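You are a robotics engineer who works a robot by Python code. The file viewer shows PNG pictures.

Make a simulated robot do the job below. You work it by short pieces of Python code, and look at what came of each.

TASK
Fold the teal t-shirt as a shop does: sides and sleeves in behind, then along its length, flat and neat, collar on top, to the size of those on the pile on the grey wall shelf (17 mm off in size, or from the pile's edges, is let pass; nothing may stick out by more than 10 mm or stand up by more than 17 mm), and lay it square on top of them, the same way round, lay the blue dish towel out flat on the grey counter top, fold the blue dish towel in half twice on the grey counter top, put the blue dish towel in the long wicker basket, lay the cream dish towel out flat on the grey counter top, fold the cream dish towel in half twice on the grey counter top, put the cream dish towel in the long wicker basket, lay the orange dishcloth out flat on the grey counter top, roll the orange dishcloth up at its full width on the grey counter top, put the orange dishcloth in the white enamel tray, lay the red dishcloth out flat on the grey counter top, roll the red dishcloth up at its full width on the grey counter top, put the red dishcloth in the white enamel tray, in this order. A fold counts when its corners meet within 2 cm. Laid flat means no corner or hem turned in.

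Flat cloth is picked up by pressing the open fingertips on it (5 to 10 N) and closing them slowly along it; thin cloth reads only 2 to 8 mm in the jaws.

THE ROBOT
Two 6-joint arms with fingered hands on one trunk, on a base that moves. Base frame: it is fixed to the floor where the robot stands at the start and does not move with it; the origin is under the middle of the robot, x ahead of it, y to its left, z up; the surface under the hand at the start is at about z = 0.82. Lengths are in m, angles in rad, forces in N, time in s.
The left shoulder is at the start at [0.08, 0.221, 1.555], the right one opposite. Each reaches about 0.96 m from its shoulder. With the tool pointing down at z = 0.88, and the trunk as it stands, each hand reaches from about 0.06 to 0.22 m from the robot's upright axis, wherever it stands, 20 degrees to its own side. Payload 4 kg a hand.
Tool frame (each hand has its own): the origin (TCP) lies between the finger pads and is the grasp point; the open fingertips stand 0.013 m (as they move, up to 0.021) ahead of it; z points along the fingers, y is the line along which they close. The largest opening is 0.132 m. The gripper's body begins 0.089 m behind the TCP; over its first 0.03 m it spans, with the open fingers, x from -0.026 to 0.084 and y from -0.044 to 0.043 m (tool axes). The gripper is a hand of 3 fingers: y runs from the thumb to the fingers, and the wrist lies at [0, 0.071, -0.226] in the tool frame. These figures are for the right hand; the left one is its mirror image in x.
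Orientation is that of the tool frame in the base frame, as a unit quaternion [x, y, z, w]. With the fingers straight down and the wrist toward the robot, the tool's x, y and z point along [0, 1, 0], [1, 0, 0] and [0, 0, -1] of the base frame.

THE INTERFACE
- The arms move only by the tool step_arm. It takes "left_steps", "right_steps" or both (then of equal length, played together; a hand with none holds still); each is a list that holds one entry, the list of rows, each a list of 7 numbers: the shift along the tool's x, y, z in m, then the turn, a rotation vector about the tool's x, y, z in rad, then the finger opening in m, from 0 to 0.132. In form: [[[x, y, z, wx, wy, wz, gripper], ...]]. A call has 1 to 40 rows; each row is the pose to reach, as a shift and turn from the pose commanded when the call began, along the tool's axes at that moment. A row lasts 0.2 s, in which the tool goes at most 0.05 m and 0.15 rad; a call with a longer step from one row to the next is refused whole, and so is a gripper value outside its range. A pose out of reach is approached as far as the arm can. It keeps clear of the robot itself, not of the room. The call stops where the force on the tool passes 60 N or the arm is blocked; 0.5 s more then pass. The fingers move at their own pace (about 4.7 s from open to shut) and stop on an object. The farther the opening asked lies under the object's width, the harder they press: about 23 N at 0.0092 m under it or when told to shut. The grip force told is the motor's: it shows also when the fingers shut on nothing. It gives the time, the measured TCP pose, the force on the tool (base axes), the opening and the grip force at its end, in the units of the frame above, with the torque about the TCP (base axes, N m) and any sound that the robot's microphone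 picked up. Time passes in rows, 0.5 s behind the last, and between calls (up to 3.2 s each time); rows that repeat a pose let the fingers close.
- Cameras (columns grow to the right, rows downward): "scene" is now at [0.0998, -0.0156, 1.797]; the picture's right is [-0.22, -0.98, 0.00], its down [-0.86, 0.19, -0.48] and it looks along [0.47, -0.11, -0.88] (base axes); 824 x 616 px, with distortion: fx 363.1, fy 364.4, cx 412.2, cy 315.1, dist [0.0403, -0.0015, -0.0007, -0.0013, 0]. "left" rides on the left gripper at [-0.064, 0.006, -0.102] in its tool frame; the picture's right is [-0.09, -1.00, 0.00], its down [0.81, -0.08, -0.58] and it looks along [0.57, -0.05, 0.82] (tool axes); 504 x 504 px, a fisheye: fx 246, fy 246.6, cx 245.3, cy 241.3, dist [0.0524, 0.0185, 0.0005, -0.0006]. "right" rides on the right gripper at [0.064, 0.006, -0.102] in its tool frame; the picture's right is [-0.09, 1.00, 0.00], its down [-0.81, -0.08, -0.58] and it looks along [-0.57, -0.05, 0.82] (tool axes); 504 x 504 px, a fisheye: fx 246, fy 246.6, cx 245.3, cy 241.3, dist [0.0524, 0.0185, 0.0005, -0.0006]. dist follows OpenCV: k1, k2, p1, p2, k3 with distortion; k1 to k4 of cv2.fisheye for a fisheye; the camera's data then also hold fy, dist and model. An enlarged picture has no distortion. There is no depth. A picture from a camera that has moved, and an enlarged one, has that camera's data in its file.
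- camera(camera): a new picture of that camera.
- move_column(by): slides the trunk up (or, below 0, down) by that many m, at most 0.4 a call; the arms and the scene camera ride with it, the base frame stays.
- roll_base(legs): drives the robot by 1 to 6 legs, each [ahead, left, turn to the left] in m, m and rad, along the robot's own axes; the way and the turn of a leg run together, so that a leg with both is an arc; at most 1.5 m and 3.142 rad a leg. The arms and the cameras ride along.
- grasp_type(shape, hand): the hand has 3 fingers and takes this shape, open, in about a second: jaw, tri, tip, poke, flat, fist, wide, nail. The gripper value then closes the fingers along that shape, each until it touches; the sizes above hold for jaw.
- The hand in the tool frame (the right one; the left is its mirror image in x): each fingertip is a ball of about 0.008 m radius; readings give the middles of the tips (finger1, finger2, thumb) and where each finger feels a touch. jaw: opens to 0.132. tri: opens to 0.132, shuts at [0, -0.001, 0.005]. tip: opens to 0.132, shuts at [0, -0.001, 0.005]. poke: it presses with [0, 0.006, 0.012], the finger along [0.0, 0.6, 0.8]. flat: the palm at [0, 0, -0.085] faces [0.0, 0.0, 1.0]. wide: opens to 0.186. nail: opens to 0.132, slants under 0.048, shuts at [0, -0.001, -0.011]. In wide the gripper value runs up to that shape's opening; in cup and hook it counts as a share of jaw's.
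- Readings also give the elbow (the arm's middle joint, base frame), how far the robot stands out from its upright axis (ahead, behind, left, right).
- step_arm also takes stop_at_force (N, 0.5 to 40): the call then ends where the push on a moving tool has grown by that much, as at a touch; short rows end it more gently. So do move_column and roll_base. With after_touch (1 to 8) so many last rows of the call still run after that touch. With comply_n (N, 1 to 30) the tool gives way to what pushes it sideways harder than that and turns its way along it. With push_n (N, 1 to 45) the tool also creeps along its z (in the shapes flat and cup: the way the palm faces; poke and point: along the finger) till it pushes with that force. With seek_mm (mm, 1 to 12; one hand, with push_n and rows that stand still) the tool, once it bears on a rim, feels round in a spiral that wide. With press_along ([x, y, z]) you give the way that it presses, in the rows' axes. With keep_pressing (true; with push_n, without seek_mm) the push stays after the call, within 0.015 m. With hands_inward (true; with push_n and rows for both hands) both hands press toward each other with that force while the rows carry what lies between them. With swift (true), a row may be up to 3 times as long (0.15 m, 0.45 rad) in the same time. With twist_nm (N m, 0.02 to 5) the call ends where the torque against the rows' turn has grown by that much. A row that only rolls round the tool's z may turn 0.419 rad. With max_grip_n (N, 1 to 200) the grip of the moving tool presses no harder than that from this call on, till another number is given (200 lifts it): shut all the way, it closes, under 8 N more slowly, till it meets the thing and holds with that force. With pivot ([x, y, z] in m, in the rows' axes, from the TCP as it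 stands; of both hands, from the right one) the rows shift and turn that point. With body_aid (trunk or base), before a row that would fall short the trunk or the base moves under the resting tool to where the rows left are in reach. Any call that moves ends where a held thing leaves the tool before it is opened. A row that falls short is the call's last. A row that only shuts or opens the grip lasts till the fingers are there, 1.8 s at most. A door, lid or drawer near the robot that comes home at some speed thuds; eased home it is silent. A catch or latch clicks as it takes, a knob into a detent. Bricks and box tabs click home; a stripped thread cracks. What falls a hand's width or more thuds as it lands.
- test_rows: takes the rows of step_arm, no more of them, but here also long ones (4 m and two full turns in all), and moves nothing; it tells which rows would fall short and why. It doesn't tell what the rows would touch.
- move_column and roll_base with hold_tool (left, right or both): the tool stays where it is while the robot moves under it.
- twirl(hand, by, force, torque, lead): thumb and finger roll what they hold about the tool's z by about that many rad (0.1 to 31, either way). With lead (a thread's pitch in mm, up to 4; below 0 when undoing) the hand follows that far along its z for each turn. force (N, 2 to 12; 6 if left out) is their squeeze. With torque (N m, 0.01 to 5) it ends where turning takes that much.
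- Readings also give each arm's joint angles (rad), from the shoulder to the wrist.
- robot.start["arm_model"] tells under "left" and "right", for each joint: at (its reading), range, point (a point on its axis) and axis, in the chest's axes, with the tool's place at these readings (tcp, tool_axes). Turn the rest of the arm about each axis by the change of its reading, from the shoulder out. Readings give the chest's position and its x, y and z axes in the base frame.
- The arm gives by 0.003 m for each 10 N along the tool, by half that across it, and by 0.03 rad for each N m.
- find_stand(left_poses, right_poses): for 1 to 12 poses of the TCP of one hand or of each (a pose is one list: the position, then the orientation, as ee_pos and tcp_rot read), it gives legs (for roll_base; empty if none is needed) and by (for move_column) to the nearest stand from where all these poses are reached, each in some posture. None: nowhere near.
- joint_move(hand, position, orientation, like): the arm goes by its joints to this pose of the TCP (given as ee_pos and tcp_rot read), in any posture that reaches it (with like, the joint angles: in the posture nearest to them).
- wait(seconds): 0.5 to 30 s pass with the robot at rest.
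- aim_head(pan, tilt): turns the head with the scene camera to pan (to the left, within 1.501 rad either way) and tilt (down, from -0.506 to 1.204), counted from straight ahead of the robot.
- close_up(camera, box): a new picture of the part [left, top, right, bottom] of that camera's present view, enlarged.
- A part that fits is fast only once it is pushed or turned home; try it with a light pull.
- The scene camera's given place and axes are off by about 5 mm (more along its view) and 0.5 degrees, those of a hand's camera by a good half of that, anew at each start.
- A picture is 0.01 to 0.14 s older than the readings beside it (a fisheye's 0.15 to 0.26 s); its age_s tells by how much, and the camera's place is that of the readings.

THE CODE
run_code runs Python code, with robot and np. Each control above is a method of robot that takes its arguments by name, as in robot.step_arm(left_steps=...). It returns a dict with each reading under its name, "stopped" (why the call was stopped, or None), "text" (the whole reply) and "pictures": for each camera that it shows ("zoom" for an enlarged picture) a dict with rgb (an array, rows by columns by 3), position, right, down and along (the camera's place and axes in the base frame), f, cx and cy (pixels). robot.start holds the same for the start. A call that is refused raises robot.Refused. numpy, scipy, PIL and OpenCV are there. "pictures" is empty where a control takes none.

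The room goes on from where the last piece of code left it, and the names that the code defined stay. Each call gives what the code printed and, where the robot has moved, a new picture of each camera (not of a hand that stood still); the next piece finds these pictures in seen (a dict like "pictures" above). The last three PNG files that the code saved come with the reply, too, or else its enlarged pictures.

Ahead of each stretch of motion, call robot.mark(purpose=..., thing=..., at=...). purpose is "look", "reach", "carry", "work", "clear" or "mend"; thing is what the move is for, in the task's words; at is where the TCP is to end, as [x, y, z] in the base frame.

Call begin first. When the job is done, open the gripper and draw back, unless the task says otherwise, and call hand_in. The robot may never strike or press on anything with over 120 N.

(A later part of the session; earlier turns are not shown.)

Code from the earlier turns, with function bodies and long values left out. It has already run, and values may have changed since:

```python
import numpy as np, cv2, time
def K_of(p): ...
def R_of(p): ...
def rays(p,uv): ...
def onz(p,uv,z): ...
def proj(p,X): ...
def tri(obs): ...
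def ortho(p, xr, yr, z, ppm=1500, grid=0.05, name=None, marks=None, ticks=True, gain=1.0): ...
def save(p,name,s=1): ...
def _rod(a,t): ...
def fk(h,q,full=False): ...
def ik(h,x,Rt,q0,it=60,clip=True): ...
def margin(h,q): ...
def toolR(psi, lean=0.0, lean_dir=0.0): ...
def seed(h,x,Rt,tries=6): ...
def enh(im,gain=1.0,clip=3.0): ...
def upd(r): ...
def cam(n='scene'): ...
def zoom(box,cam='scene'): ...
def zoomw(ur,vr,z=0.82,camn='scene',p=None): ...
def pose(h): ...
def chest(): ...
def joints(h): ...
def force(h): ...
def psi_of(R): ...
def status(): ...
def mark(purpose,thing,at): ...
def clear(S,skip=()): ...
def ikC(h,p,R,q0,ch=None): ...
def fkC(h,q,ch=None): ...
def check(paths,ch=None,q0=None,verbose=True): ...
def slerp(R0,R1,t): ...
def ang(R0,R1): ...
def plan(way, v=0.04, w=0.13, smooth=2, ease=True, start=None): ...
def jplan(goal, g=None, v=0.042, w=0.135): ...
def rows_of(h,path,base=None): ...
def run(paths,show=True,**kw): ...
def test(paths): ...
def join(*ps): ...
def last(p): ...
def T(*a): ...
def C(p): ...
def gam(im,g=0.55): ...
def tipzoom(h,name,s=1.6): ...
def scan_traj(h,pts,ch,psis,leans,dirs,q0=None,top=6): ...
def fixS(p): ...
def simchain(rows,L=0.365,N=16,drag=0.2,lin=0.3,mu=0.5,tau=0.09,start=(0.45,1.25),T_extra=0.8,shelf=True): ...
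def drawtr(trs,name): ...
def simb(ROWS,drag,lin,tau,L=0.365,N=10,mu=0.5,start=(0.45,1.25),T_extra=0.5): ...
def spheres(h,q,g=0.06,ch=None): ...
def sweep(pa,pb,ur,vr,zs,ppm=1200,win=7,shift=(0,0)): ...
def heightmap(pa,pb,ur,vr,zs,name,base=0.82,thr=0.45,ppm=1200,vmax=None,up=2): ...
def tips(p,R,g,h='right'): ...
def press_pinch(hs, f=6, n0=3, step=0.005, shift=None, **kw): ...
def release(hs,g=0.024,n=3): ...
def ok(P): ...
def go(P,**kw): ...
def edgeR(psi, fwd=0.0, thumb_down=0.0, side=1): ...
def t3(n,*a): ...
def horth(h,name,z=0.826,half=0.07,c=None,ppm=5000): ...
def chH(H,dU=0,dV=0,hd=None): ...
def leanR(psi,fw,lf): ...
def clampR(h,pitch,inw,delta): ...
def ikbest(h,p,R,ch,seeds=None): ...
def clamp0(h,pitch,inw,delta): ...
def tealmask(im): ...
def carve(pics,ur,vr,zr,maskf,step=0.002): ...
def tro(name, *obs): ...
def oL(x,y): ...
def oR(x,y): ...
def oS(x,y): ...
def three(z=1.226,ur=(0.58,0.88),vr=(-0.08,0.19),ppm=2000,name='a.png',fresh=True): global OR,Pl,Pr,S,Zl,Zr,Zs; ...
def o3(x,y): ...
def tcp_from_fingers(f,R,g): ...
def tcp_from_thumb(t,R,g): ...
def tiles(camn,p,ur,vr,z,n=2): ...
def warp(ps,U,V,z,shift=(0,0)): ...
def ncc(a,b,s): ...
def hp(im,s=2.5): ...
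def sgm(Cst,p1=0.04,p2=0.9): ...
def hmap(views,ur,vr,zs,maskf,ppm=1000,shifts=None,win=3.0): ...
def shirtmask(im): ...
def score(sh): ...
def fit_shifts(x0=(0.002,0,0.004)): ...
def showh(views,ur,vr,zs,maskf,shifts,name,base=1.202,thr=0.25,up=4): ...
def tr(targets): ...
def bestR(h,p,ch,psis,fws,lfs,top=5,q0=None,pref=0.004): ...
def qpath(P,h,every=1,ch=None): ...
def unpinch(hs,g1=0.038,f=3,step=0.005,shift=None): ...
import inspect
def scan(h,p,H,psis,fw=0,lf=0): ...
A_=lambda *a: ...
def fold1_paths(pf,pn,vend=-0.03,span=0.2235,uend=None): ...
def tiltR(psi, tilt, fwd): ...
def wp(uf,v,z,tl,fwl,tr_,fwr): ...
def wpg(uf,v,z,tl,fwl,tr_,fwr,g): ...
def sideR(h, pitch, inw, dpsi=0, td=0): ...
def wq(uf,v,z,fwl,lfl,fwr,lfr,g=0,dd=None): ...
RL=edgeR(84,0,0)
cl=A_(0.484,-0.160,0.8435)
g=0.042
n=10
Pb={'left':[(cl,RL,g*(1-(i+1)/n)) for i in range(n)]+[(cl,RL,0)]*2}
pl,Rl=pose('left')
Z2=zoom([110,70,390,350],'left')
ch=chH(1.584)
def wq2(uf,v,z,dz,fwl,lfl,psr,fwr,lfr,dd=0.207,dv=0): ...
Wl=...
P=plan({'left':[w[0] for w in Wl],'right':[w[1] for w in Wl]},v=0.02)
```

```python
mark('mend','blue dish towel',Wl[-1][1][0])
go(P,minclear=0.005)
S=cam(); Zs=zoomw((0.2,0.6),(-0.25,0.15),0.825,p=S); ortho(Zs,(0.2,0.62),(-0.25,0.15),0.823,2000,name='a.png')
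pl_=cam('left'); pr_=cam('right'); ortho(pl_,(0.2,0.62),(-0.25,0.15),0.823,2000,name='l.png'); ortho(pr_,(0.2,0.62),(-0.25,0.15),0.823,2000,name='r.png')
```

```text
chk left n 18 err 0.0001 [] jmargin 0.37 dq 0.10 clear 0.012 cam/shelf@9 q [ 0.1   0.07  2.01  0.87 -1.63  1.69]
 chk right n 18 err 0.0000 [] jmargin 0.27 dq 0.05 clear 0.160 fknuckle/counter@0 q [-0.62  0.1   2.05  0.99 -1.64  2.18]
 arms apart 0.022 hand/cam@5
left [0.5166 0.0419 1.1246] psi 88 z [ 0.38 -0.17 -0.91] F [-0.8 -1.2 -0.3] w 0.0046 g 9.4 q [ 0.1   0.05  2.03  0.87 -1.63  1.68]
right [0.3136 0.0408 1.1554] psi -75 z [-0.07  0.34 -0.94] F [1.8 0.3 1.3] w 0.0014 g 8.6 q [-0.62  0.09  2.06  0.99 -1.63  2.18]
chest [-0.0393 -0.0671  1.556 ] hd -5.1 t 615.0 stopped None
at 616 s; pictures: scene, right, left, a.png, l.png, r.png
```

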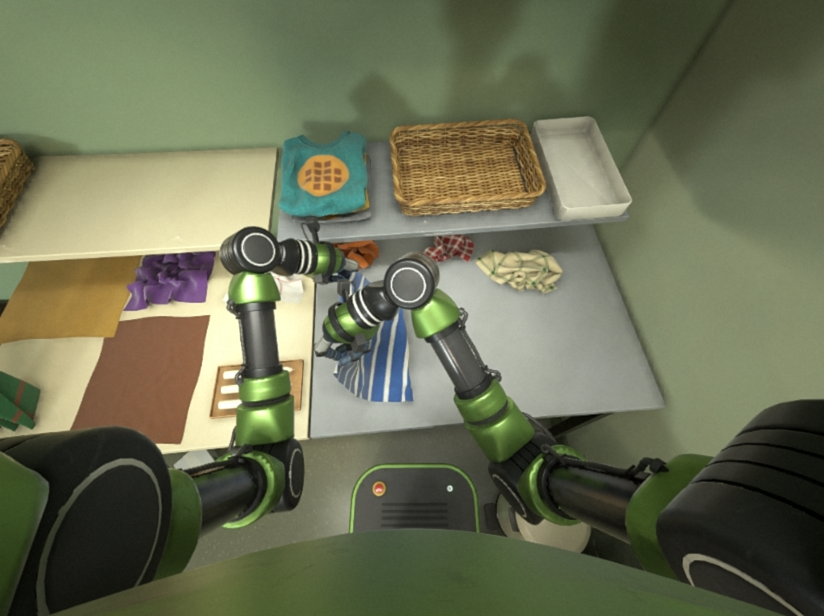

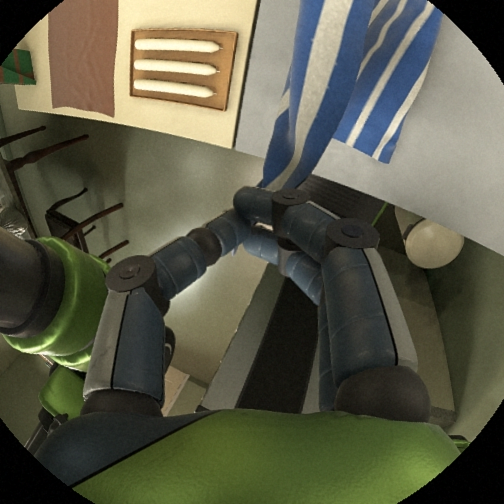

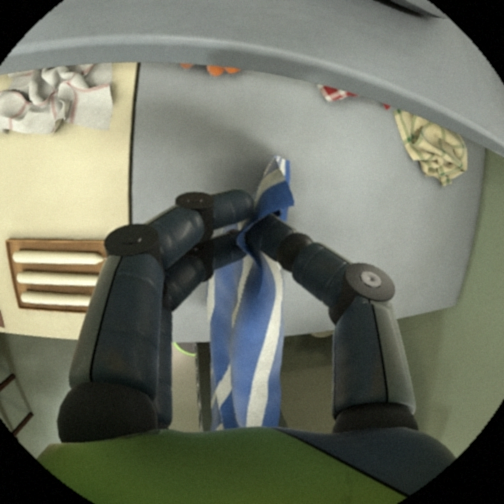

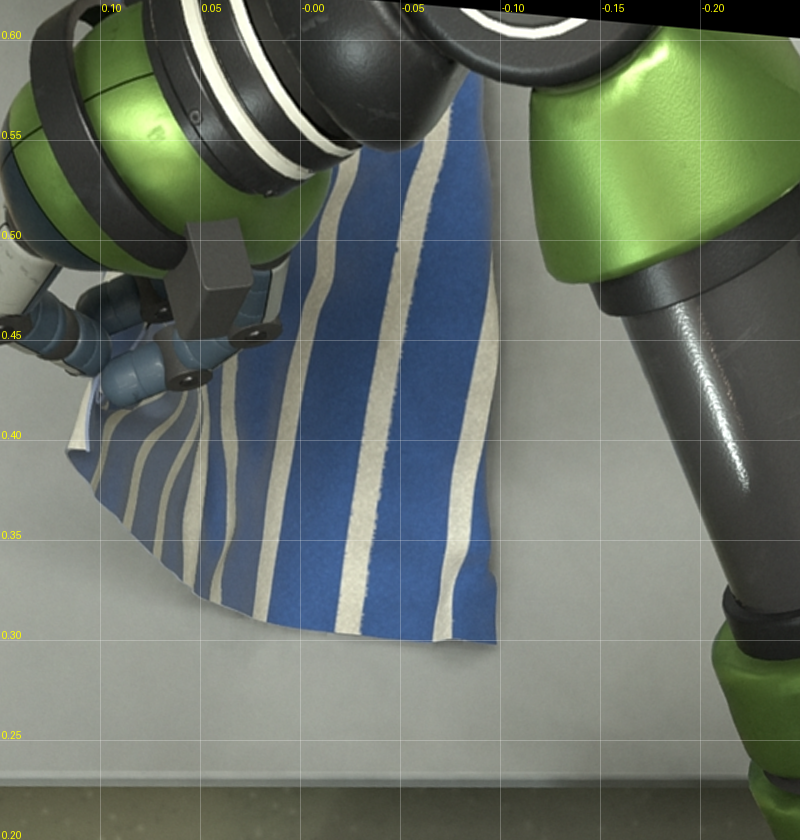

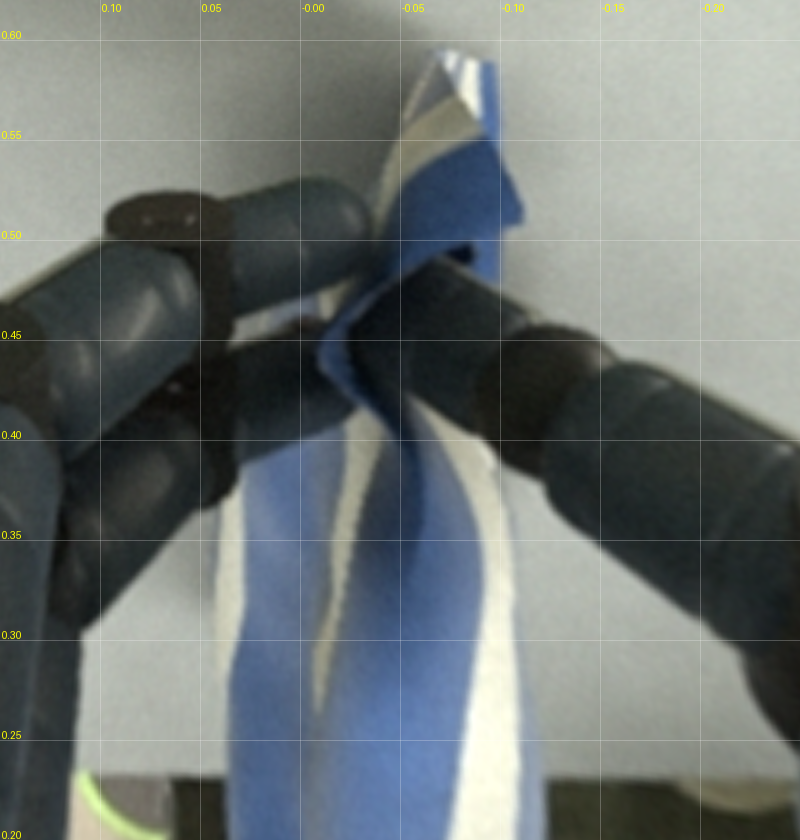

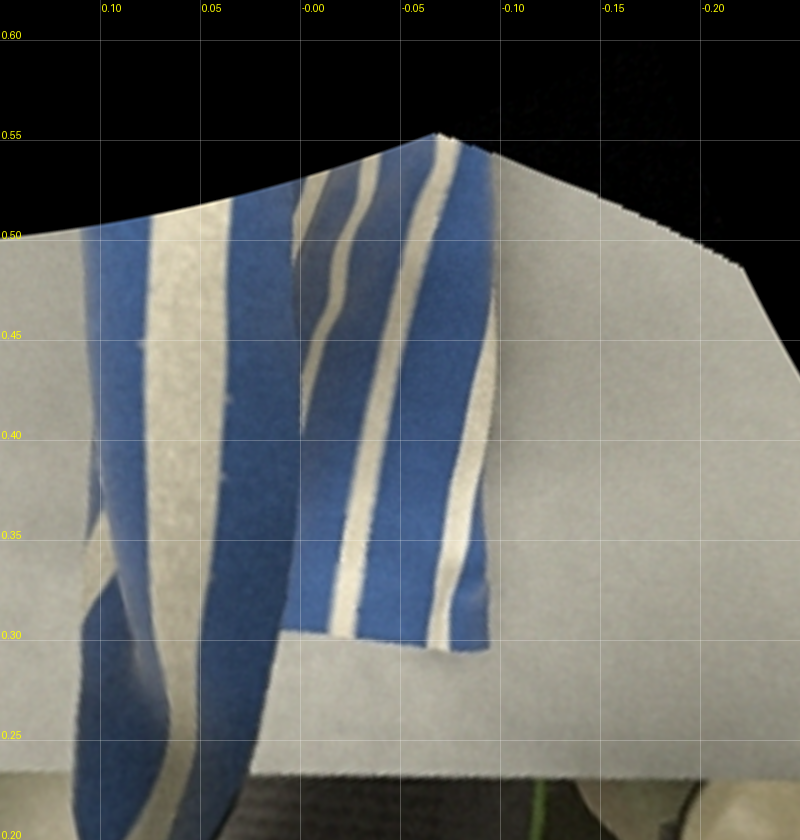

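```python
Wl=[wq2(0.51,0.085,1.262,0.04,20,-10,-75,0,28,dd=0.203)]
Wd=[wq2(0.508,0.02,1.235,0.04,22,-5,-75,0,25,dd=0.203),wq2(0.505,-0.07,1.17,0.04,24,0,-75,0,18,dd=0.203),wq2(0.505,-0.16,1.08,0.035,24,0,-75,0,12,dd=0.203),wq2(0.508,-0.25,0.99,0.03,16,2,-75,0,8,dd=0.203)]
We=[wq2(0.51,-0.31,0.925,0.02,12,3,-75,0,8,dd=0.203,dv=0.01),wq2(0.512,-0.375,0.855,-0.015,10,4,-75,0,8,dd=0.205,dv=0.035)]
P=plan({'left':[w[0] for w in Wl],'right':[w[1] for w in Wl]},v=0.02)
check(P,ch=chH(1.584))
P2=plan({'left':[w[0] for w in Wd],'right':[w[1] for w in Wd]},v=0.025,start=last(P)); check(P2,ch=chH(1.584))
P3=plan({'left':[w[0] for w in We],'right':[w[1] for w in We]},v=0.022,start=last(P2))
for H in (1.50,1.47,1.44): print(H); check(P3,ch=chH(H))
```

```text
chk left n 8 err 0.0001 [] jmargin 0.15 dq 0.06 clear 0.039 fknuckle/shelf@0 q [ 0.21  0.17  2.12  0.96 -1.86  1.82]
 chk right n 8 err 0.0000 [] jmargin 0.41 dq 0.06 clear 0.181 cam/shelf@0 q [-0.69  0.18  2.15  1.01 -1.56  2.28]
 arms apart -0.002 fore/tknuckle@7
 chk left n 20 err 0.0000 [] jmargin 0.16 dq 0.21 clear 0.018 cam/shelf@15 q [-0.62  0.38  1.09  0.44 -0.88  2.  ]
 chk right n 20 err 0.0001 [] jmargin 0.07 dq 0.10 clear 0.176 cam/shelf@16 q [ 0.09 -0.18  1.85  0.82 -1.93  1.32]
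 arms apart -0.001 fore/tknuckle@0
1.5
 chk left n 11 err 0.0015 [] jmargin 0.18 dq 0.72 clear 0.045 cam/shelf@0 q [-0.71  0.88  0.21  0.59 -0.59  1.9 ]
 chk right n 11 err 0.0367 [0, 1, 2, 3, 4, 5, 6, 7, 8, 9, 10] jmargin 0.00 dq 0.73 clear 0.042 fknuckle/counter@10 q [ 0.43 -0.05  1.57  0.66 -2.01  0.93]
 arms apart 0.023 hand/cam@0
1.47
 chk left n 11 err 0.0001 [] jmargin 0.58 dq 0.72 clear 0.045 cam/shelf@0 q [-0.71  0.72  0.62  0.44 -0.81  2.09]
 chk right n 11 err 0.0605 [0, 1, 2, 3, 4, 5, 6, 7, 8, 9, 10] jmargin 0.00 dq 0.73 clear 0.042 fknuckle/counter@10 q [ 0.44 -0.05  1.67  0.69 -2.01  0.99]
 arms apart 0.017 hand/cam@0
1.44
 chk left n 11 err 0.0000 [] jmargin 0.74 dq 0.72 clear 0.045 cam/shelf@0 q [-0.71  0.67  0.79  0.4  -0.93  2.16]
 chk right n 11 err 0.0847 [0, 1, 2, 3, 4, 5, 6, 7, 8, 9, 10] jmargin 0.00 dq 0.74 clear 0.044 fknuckle/counter@10 q [ 0.44 -0.06  1.76  0.73 -2.01  1.06]
 arms apart 0.011 hand/cam@0
at 616 s; pictures: none, as the robot has not moved
```

```python
Wl=[wq2(0.51,0.06,1.258,0.04,18,-16,-85,0,20,dd=0.203)]
Wd=[wq2(0.508,0.0,1.232,0.04,20,-8,-90,0,20,dd=0.203),wq2(0.505,-0.08,1.17,0.04,22,0,-95,0,16,dd=0.203),wq2(0.505,-0.17,1.08,0.035,22,0,-102,0,10,dd=0.203),wq2(0.508,-0.26,0.99,0.03,15,2,-110,0,5,dd=0.203)]
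We=[wq2(0.51,-0.32,0.925,0.02,11,3,-112,0,4,dd=0.203,dv=0.01),wq2(0.512,-0.38,0.855,-0.015,9,4,-112,0,4,dd=0.205,dv=0.035)]
P=plan({'left':[w[0] for w in Wl],'right':[w[1] for w in Wl]},v=0.02)
check(P,ch=chH(1.584))
P2=plan({'left':[w[0] for w in Wd],'right':[w[1] for w in Wd]},v=0.025,start=last(P)); check(P2,ch=chH(1.584))
P3=plan({'left':[w[0] for w in We],'right':[w[1] for w in We]},v=0.022,start=last(P2))
for H in (1.48,1.46): print(H); check(P3,ch=chH(H))
```

```text
chk left n 8 err 0.0001 [] jmargin 0.19 dq 0.06 clear 0.039 fknuckle/shelf@0 q [ 0.2   0.17  2.08  1.05 -1.81  1.85]
 chk right n 8 err 0.0000 [] jmargin 0.36 dq 0.06 clear 0.180 cam/shelf@0 q [-0.7   0.18  2.21  0.84 -1.63  2.48]
 arms apart 0.013 fore/tknuckle@7
 chk left n 19 err 0.0000 [] jmargin 0.21 dq 0.17 clear 0.015 cam/shelf@14 q [-0.63  0.42  1.04  0.45 -0.88  2.01]
 chk right n 19 err 0.0001 [] jmargin 0.27 dq 0.30 clear 0.180 cam/shelf@12 q [ 0.1  -0.3   1.96  0.77 -1.55  1.77]
 arms apart 0.014 fore/tknuckle@0
1.48
 chk left n 11 err 0.0001 [] jmargin 0.40 dq 0.73 clear 0.045 cam/shelf@0 q [-0.71  0.8   0.43  0.5  -0.73  2.03]
 chk right n 11 err 0.0000 [] jmargin 0.23 dq 0.74 clear 0.047 fknuckle/counter@10 q [ 0.47 -0.17  1.77  0.76 -1.73  1.48]
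 arms apart 0.050 palm/cam@0
1.46
 chk left n 11 err 0.0001 [] jmargin 0.58 dq 0.73 clear 0.045 cam/shelf@0 q [-0.71  0.74  0.62  0.44 -0.84  2.11]
 chk right n 11 err 0.0000 [] jmargin 0.19 dq 0.74 clear 0.047 fknuckle/counter@10 q [ 0.47 -0.18  1.83  0.76 -1.77  1.52]
 arms apart 0.050 palm/cam@0
at 616 s; pictures: none, as the robot has not moved
```

```python
mark('mend','blue dish towel',Wd[-1][1][0])
upd(robot.move_column(by=0.028))
P=plan({'left':[w[0] for w in Wl],'right':[w[1] for w in Wl]},v=0.02)
P2=plan({'left':[w[0] for w in Wd],'right':[w[1] for w in Wd]},v=0.022,start=last(P))
go(join(P,{h:[P[h][-1]]*2 for h in P},P2),minclear=0.005)
S=cam(); Zs=zoomw((0.2,0.6),(-0.35,0.17),0.825,p=S); ortho(Zs,(0.2,0.62),(-0.4,0.18),0.823,1800,name='a.png')
```

```text
chk left n 30 err 0.0001 [] jmargin 0.19 dq 0.11 clear 0.015 cam/shelf@24 q [-0.63  0.42  1.04  0.44 -0.88  2.01]
 chk right n 30 err 0.0001 [] jmargin 0.27 dq 0.08 clear 0.180 cam/shelf@22 q [ 0.1  -0.3   1.96  0.77 -1.55  1.77]
 arms apart 0.013 fore/tknuckle@5
STOPPED: stopped in row 23 (right hand): the held thing left the tool; the commanded pose is now the measured one
left [ 0.5045 -0.1662  1.0521] psi 90 z [ 0.38 -0.   -0.93] F [-0.4 -0.7  0.2] w 0.0046 g 8.9 q [-0.5   0.14  1.66  0.43 -1.15  1.97]
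right [ 0.304  -0.1647  1.0862] psi -102 z [-0.    0.19 -0.98] F [1.6 0.8 1.1] w 0.0013 g 3.5 q [-0.17 -0.27  2.2   0.85 -1.62  2.05]
chest [-0.0398 -0.0689  1.5834] hd -5.1 t 622.4 stopped stopped in row 23 (right hand): the held thing left the tool; the commanded pose is now the measured one
at 623 s; pictures: scene, right, left, a.png
```

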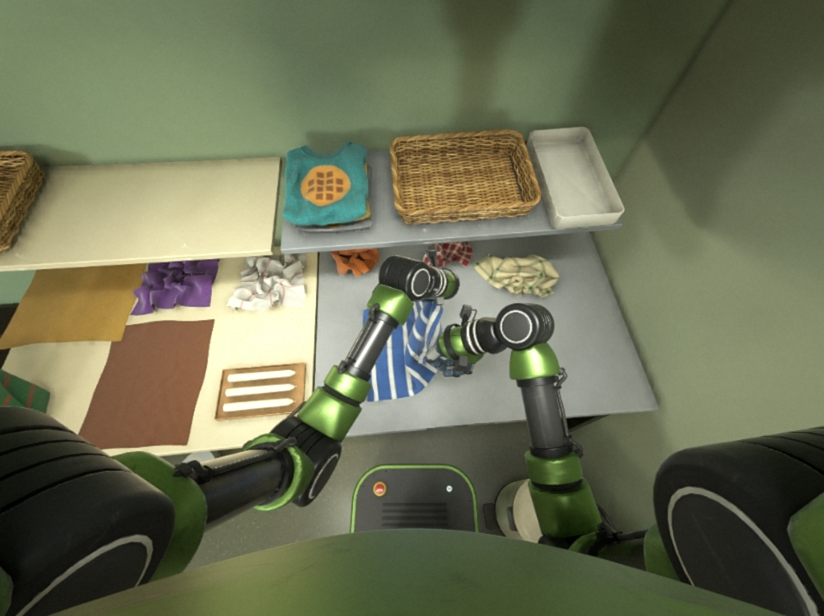

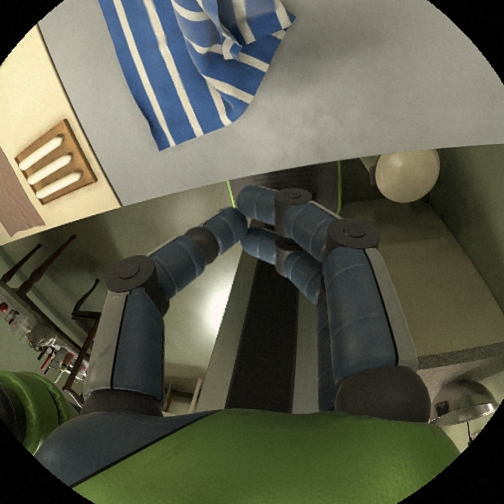

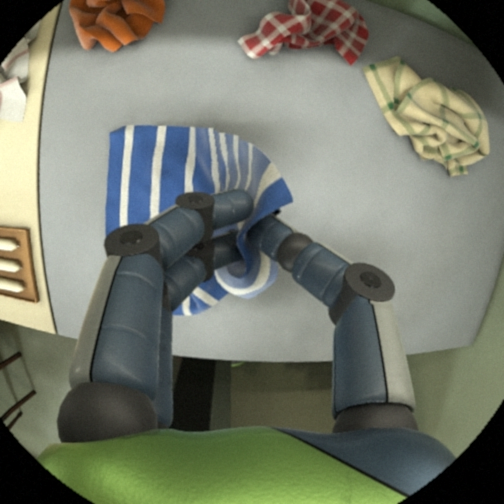

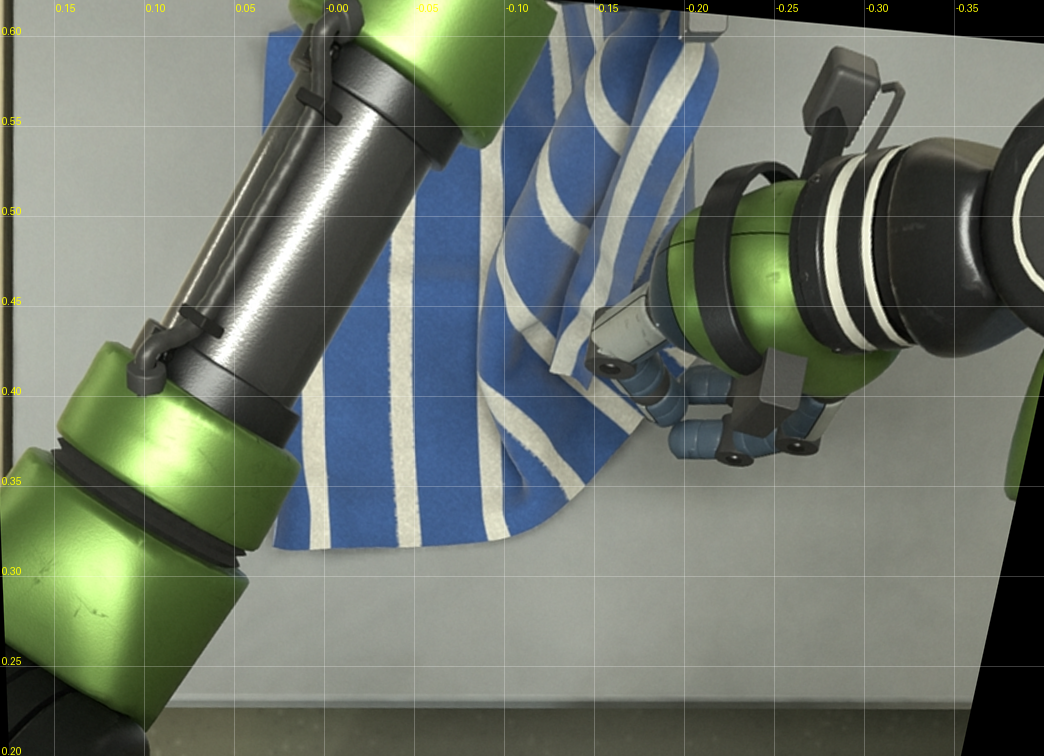

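```python
pr_=cam('right'); pl_=cam('left')
Z1=zoom([160,0,310,150],'right'); save(enh(Z1['rgb']),'z1.png')
Z2=zoomw((0.36,0.52),(-0.2,-0.08),0.83,p=S); save(enh(Z2['rgb']),'z2.png')
Z3=zoom([180,200,320,340],'left'); save(enh(Z3['rgb']),'z3.png')
```

```text
at 624 s; pictures: z1.png, z2.png, z3.png
```

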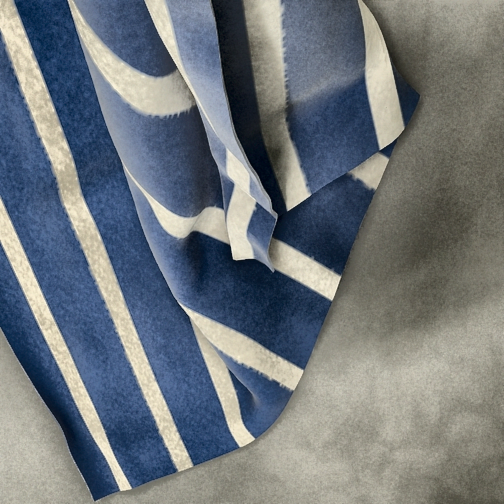

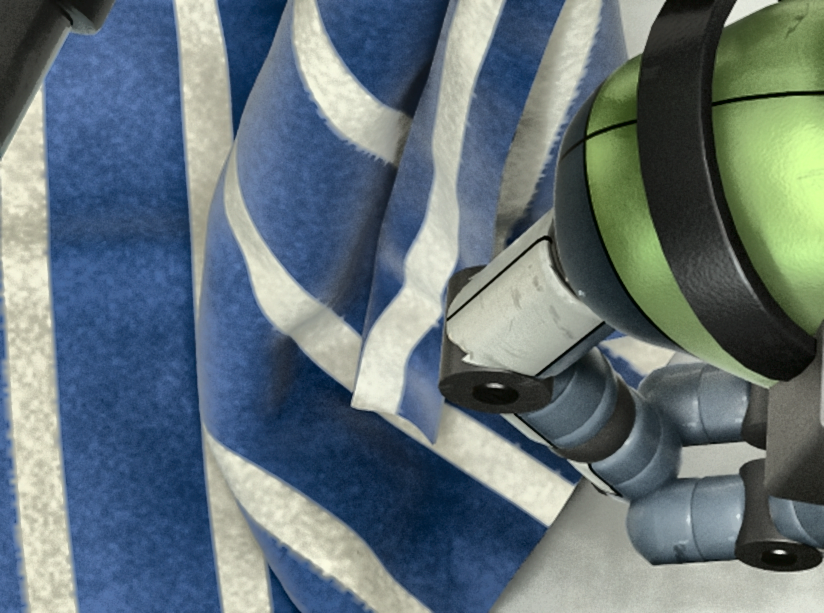

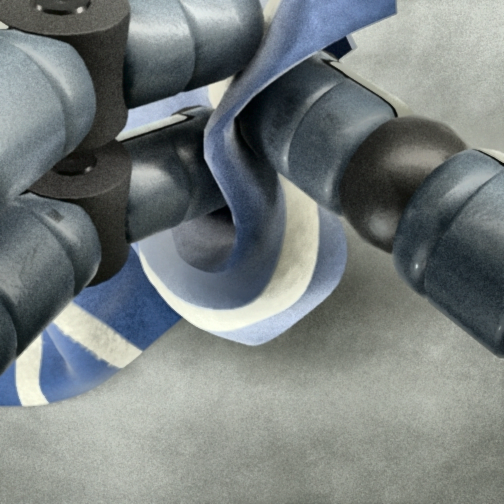

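```python
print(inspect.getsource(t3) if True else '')
for n,a,b in (('tip',(436,443),(273,269)),('ridge end',(353,405),(232,260)),('kink',(408,268),(227,153))):
    try: t3(n,(Z2,*a),(Z1,*b))
    except Exception as e:
        print('err',e); t3(n,(Z2,a),(Z1,b))
```

```text
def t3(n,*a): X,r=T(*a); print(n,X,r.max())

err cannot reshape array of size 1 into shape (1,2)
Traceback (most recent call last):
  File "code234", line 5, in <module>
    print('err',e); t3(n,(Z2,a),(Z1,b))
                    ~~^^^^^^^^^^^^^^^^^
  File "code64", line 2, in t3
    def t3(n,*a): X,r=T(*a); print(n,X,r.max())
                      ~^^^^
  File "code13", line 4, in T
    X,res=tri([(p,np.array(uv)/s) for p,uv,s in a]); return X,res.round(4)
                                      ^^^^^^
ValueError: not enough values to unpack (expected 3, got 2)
at 624 s; pictures: none, as the robot has not moved
```

```python
for n,a,b in (('tip',(436,443),(273,269)),('ridge end',(353,405),(232,260)),('kink',(408,268),(227,153))):
    t3(n,(Z2,a,1),(Z1,b,1))
```

```text
tip [ 0.3969 -0.1427  0.8396] 0.0004
ridge end [ 0.4069 -0.1232  0.8435] 0.0001
kink [ 0.4385 -0.1386  0.8577] 0.0021
at 624 s; pictures: none, as the robot has not moved
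```

```python
pl,Rl=pose('left')
P=plan({'left':[(pl+A_(-0.003,0,0.02),Rl,0),(pl+A_(-0.006,0,0.04),Rl,0)],'right':[(A_(0.32,-0.155,1.0),leanR(-96,12,5),0.03),(A_(0.385,-0.142,0.925),leanR(-92,30,0),0.05)]},v=0.025)
mark('mend','blue dish towel',[0.385,-0.142,0.925])
go(P)
S=cam(); Z1=zoom([170,100,330,260],'right'); save(enh(Z1['rgb']),'z1.png')
Z2=zoomw((0.40,0.54),(-0.2,-0.08),0.87,p=S); save(enh(Z2['rgb']),'z2.png')
```

```text
chk left n 10 err 0.0000 [] jmargin 0.76 dq 0.02 clear 0.023 cam/shelf@0 q [-0.5   0.16  1.76  0.41 -1.25  2.02]
 chk right n 10 err 0.0000 [] jmargin 0.39 dq 0.11 clear 0.110 fknuckle/counter@9 q [-0.4  -0.27  1.68  0.73 -0.82  1.38]
 arms apart 0.030 palm/cam@1
left [ 0.4986 -0.1659  1.0923] psi 90 z [ 0.38 -0.   -0.93] F [-0.4 -0.8  0.1] w 0.0046 g 9.2 q [-0.5   0.15  1.78  0.41 -1.25  2.02]
right [ 0.3848 -0.1417  0.9248] psi -92 z [ 0.5  -0.   -0.87] F [ 0.4  0.5 -1.1] w 0.0498 g 0.0 q [-0.41 -0.28  1.69  0.72 -0.82  1.39]
chest [-0.0399 -0.0684  1.5834] hd -5.1 t 626.5 stopped None
at 626 s; pictures: scene, right, left, z1.png, z2.png
```

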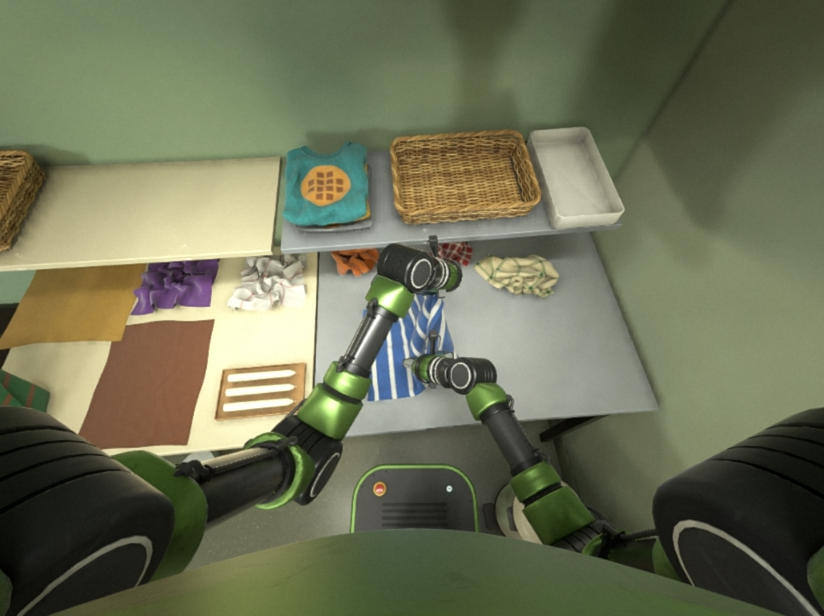

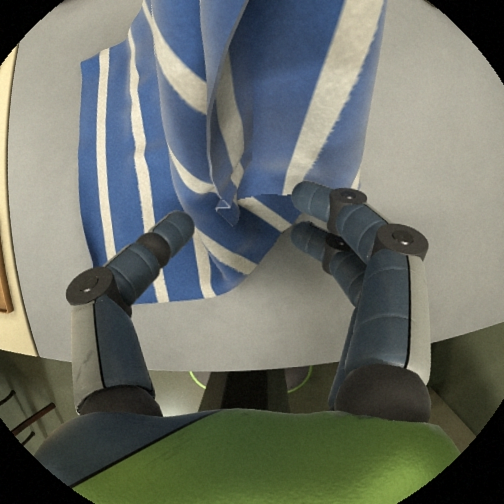

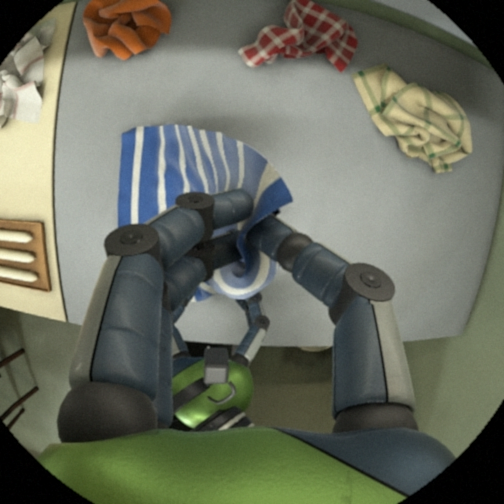

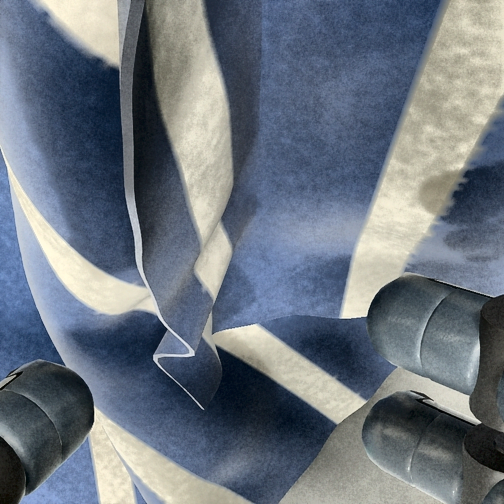

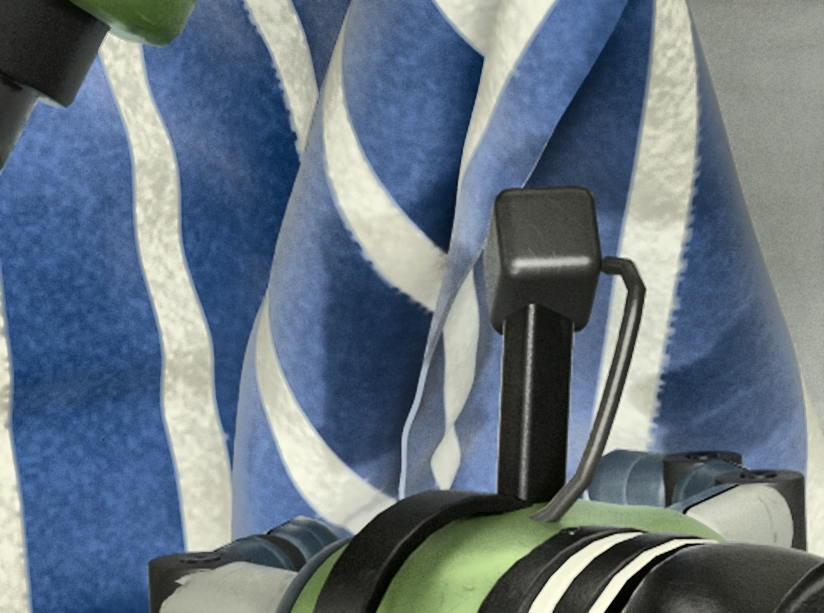

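```python
t3('neck',(Z2,(448,428),1),(Z1,(210,247),1))
t3('stripe low',(Z2,(444,490),1),(Z1,(215,298),1))
t3('hem',(Z2,(403,480),1),(Z1,(140,275),1))
for z in (0.86,0.87,0.88,0.89): print(z,onz(Z1,(203,408),z),onz(Z1,(192,352),z),onz(Z1,(216,333),z))
```

```text
neck [ 0.4108 -0.142   0.9361] 0.0001
stripe low [ 0.4053 -0.1408  0.9162] 0.0005
hem [ 0.4075 -0.1305  0.9242] 0.0032
0.86 [ 0.3841 -0.1293  0.86  ] [ 0.3994 -0.1281  0.86  ] [ 0.4037 -0.1351  0.86  ]
0.87 [ 0.3844 -0.1305  0.87  ] [ 0.3989 -0.1293  0.87  ] [ 0.4029 -0.136   0.87  ]
0.88 [ 0.3846 -0.1316  0.88  ] [ 0.3983 -0.1305  0.88  ] [ 0.4021 -0.1368  0.88  ]
0.89 [ 0.3849 -0.1328  0.89  ] [ 0.3977 -0.1317  0.89  ] [ 0.4013 -0.1376  0.89  ]
at 626 s; pictures: none, as the robot has not moved
```

```python
pr,Rr_=pose('right'); c=A_(0.405,-0.139,0.930); g=0.046
P=plan({'right':[(c,Rr_,g)]},v=0.008)
n=9; Pb={'right':[(c,Rr_,g*(1-(i+1)/n)) for i in range(n)]+[(c,Rr_,0)]*2}
go(join(P,Pb))
Z1=zoom([160,110,340,290],'right'); save(enh(Z1['rgb']),'z1.png')
```

```text
chk right n 16 err 0.0001 [] jmargin 0.88 dq 0.02 clear 0.111 fknuckle/counter@0 q [-0.39 -0.22  1.66  0.72 -0.85  1.39]
 arms apart 0.062 fknuckle/cam@4
left [ 0.4986 -0.1658  1.0921] psi 90 z [ 0.38 -0.   -0.93] F [-0.3 -0.7  0.2] w 0.0046 g 9.2 q [-0.5   0.15  1.78  0.41 -1.25  2.02]
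right [ 0.4052 -0.1387  0.9303] psi -92 z [ 0.5  -0.   -0.87] F [ 0.1  0.6 -0.8] w 0.0051 g 9.1 q [-0.4  -0.23  1.66  0.71 -0.85  1.4 ]
chest [-0.0397 -0.0684  1.5834] hd -5.1 t 632.1 stopped None
at 632 s; pictures: scene, right, z1.png
```

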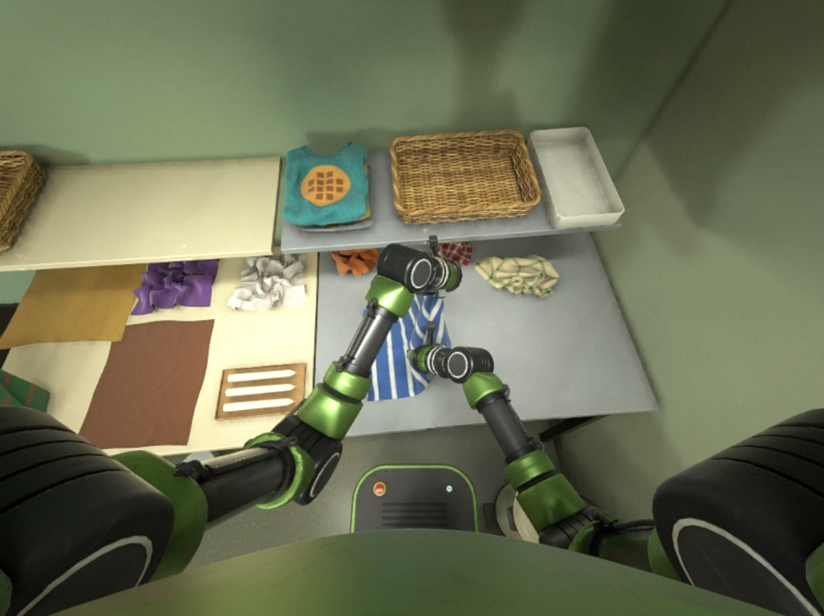

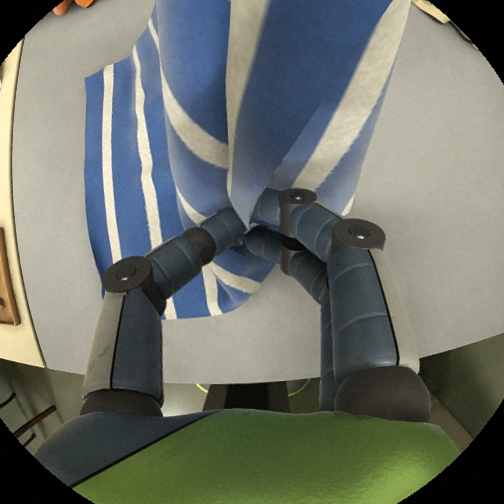

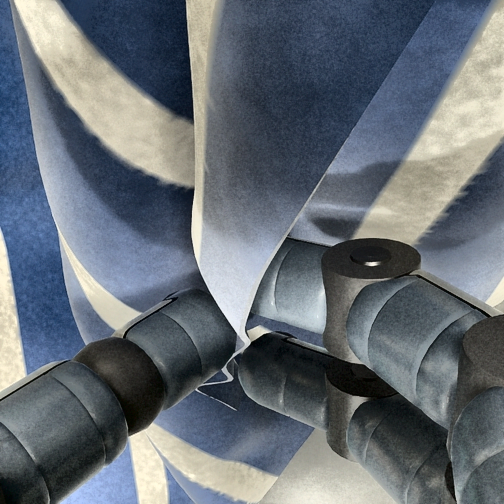

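```python
WL=[(A_(0.505,-0.175,1.085),leanR(90,22,0),0),(A_(0.508,-0.25,1.01),leanR(90,17,2),0)]
WR=[(A_(0.335,-0.175,1.02),leanR(-96,12,2),0),(A_(0.308,-0.275,1.02),leanR(-106,2,4),0)]
P=plan({'left':WL,'right':WR},v=0.022)
WL2=[(A_(0.514,-0.31,0.935),leanR(90,13,3),0),(A_(0.522,-0.365,0.858),leanR(90,10,3),0)]
WR2=[(A_(0.314,-0.345,0.935),leanR(-108,2,6),0),(A_(0.324,-0.41,0.85),leanR(-108,2,8),0)]
P3=plan({'left':WL2,'right':WR2},v=0.02,start=last(P))
check(P3,ch=chH(1.44))
print([round(float(np.linalg.norm(a[0]-b[0])),3) for a,b in zip(P['left']+P3['left'],P['right']+P3['right'])])
mark('mend','blue dish towel',WR2[-1][0])
go(P,minclear=0.005)
S=cam(); Zs=zoomw((0.2,0.6),(-0.35,0.17),0.825,p=S); ortho(Zs,(0.2,0.62),(-0.4,0.18),0.823,1800,name='a.png')
```

```text
chk left n 13 err 0.0001 [] jmargin 0.40 dq 0.27 clear 0.009 cam/shelf@0 q [-0.73  0.84  0.43  0.48 -0.74  2.05]
 chk right n 13 err 0.0001 [] jmargin 0.03 dq 1.13 clear 0.038 fknuckle/counter@12 q [ 0.57 -0.08  1.76  0.84 -1.91  1.43]
 arms apart 0.052 palm/cam@0
[0.187, 0.182, 0.177, 0.174, 0.175, 0.177, 0.181, 0.183, 0.186, 0.19, 0.196, 0.2, 0.202, 0.202, 0.202, 0.202, 0.202, 0.203, 0.203, 0.203, 0.203, 0.203, 0.203, 0.203, 0.203, 0.203]
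 chk left n 13 err 0.0001 [] jmargin 0.76 dq 0.09 clear 0.009 cam/shelf@11 q [-0.62  0.35  1.28  0.38 -1.02  2.07]
 chk right n 13 err 0.0001 [] jmargin 0.34 dq 0.09 clear 0.120 fknuckle/counter@0 q [ 0.15 -0.29  2.05  0.78 -1.66  1.72]
 arms apart 0.033 palm/cam@7
left [ 0.5078 -0.2495  1.01  ] psi 90 z [ 0.29  0.03 -0.96] F [-0.6 -0.8  0.5] w 0.0046 g 9.3 q [-0.62  0.34  1.3   0.39 -1.02  2.07]
right [ 0.3073 -0.2757  1.0195] psi -106 z [ 0.04  0.07 -1.  ] F [1.9 0.9 0.5] w 0.0 g 9.2 q [ 0.15 -0.3   2.06  0.78 -1.66  1.72]
chest [-0.0396 -0.0691  1.5834] hd -5.1 t 636.9 stopped None
at 637 s; pictures: scene, right, left, a.png
```

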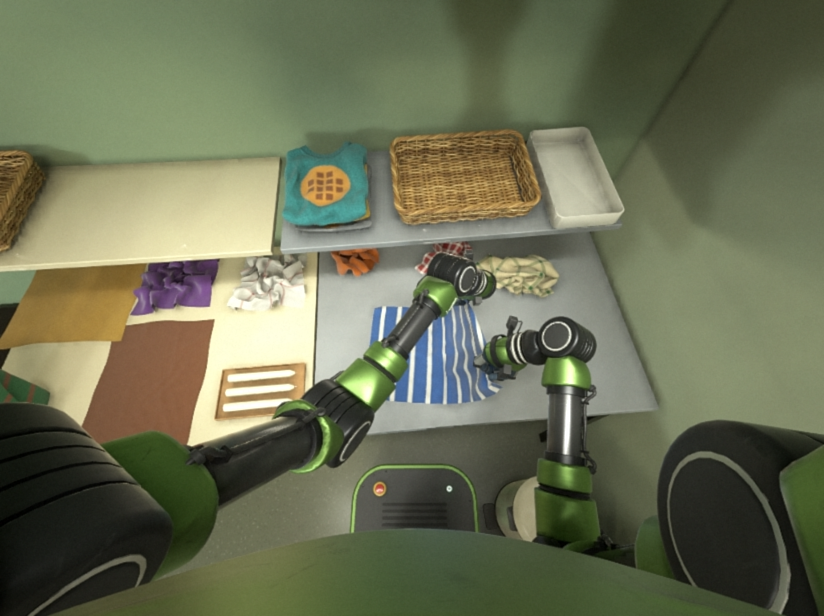

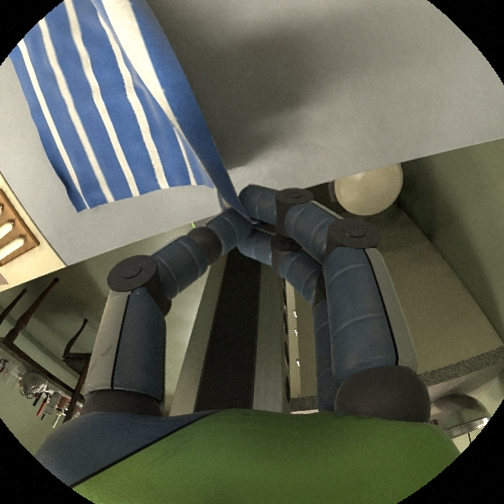

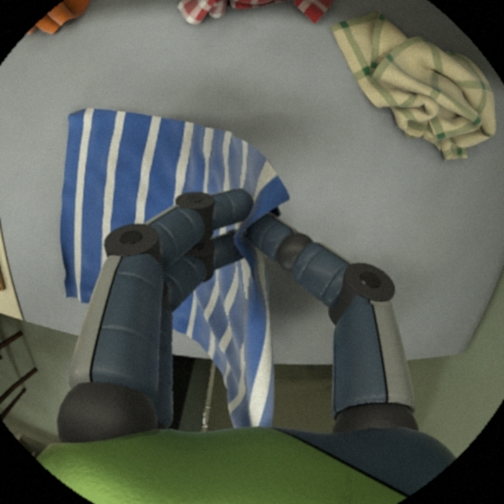

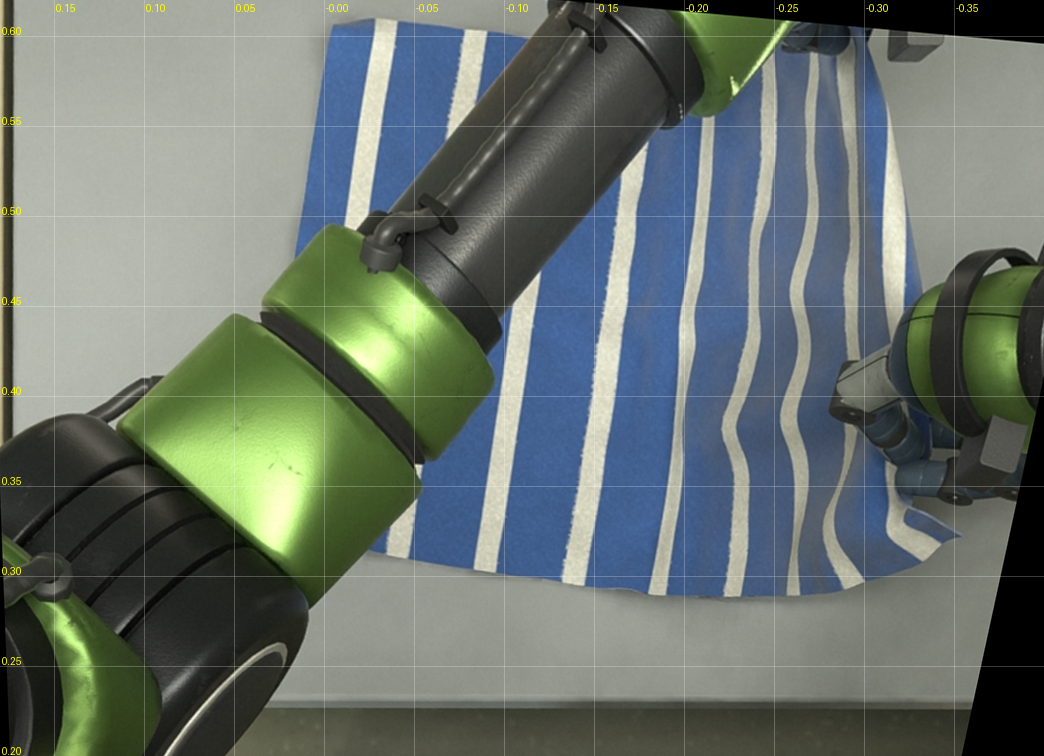

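```python
WL2=[(A_(0.508,-0.315,0.94),leanR(92,16,3),0),(A_(0.515,-0.378,0.868),leanR(95,16,4),0)]
WR2=[(A_(0.308,-0.345,0.935),leanR(-120,2,8),0),(A_(0.314,-0.405,0.86),leanR(-122,2,12),0)]
for H in (1.47,1.45,1.43):
    P3=plan({'left':WL2,'right':WR2},v=0.02); print(H); check(P3,ch=chH(H))
```

```text
1.47
 chk left n 13 err 0.0001 [] jmargin 0.26 dq 0.28 clear 0.010 cam/shelf@0 q [-0.79  0.87  0.29  0.35 -0.51  2.18]
 chk right n 13 err 0.0001 [] jmargin 0.10 dq 0.25 clear 0.044 fknuckle/counter@12 q [ 0.62 -0.13  1.73  0.89 -1.77  1.56]
 arms apart 0.054 palm/cam@0
1.45
 chk left n 13 err 0.0001 [] jmargin 0.53 dq 0.33 clear 0.010 cam/shelf@0 q [-0.79  0.77  0.56  0.27 -0.66  2.27]
 chk right n 13 err 0.0000 [] jmargin 0.06 dq 0.31 clear 0.044 fknuckle/counter@12 q [ 0.62 -0.13  1.79  0.9  -1.8   1.61]
 arms apart 0.054 palm/cam@0
1.43
 chk left n 13 err 0.0000 [] jmargin 0.61 dq 0.37 clear 0.010 cam/shelf@0 q [-0.79  0.73  0.7   0.25 -0.75  2.31]
 chk right n 13 err 0.0000 [] jmargin 0.01 dq 0.36 clear 0.044 fknuckle/counter@12 q [ 0.62 -0.13  1.85  0.91 -1.84  1.65]
 arms apart 0.054 palm/cam@0
at 637 s; pictures: none, as the robot has not moved
```

```python
pl,Rl=pose('left'); pr,Rr_=pose('right')
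check({'left':[(pl,Rl,0)],'right':[(pr,Rr_,0)]},ch=chH(1.46))
upd(robot.move_column(by=-0.122,hold_tool='both')); status()
P3=plan({'left':WL2,'right':WR2},v=0.02)
go(P3,minclear=0.005)
S=cam(); Zs=zoomw((0.2,0.6),(-0.48,0.08),0.825,p=S); ortho(Zs,(0.2,0.64),(-0.5,0.08),0.823,1800,name='a.png')
```

```text
chk left n 1 err 0.0000 [] jmargin 0.67 dq 0.31 clear 0.009 cam/shelf@0 q [-0.62  0.39  1.58  0.34 -1.33  2.2 ]
 chk right n 1 err 0.0000 [] jmargin 0.07 dq 0.29 clear 0.183 cam/shelf@0 q [ 0.16 -0.2   2.34  0.85 -1.93  2.01]
 arms apart 0.053 palm/cam@0
left [ 0.5079 -0.2501  1.0108] psi 90 z [ 0.29  0.03 -0.96] F [-1.  -0.8  0.2] w 0.0046 g 9.0 q [-0.62  0.38  1.59  0.34 -1.34  2.2 ]
right [ 0.3075 -0.2761  1.02  ] psi -106 z [ 0.04  0.07 -1.  ] F [2.  1.3 0. ] w 0.0 g 9.0 q [ 0.15 -0.21  2.35  0.84 -1.93  2.  ]
chest [-0.0395 -0.0692  1.4622] hd -5.1 t 639.2 stopped None
 chk left n 13 err 0.0001 [] jmargin 0.43 dq 0.16 clear 0.010 cam/shelf@0 q [-0.79  0.8   0.46  0.3  -0.6   2.24]
 chk right n 13 err 0.0001 [] jmargin 0.09 dq 0.07 clear 0.044 fknuckle/counter@12 q [ 0.62 -0.13  1.76  0.89 -1.78  1.58]
 arms apart 0.054 palm/cam@0
left [ 0.5143 -0.3769  0.8661] psi 96 z [ 0.27  0.08 -0.96] F [-0.5 -0.8  0.2] w 0.0046 g 9.3 q [-0.79  0.77  0.52  0.28 -0.62  2.26]
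right [ 0.314  -0.405   0.8596] psi -122 z [ 0.03  0.21 -0.98] F [1.9 1.4 0.8] w 0.0 g 8.8 q [ 0.62 -0.14  1.77  0.89 -1.78  1.58]
chest [-0.0394 -0.0703  1.4623] hd -5.1 t 643.2 stopped None
at 643 s; pictures: scene, right, left, a.png
```

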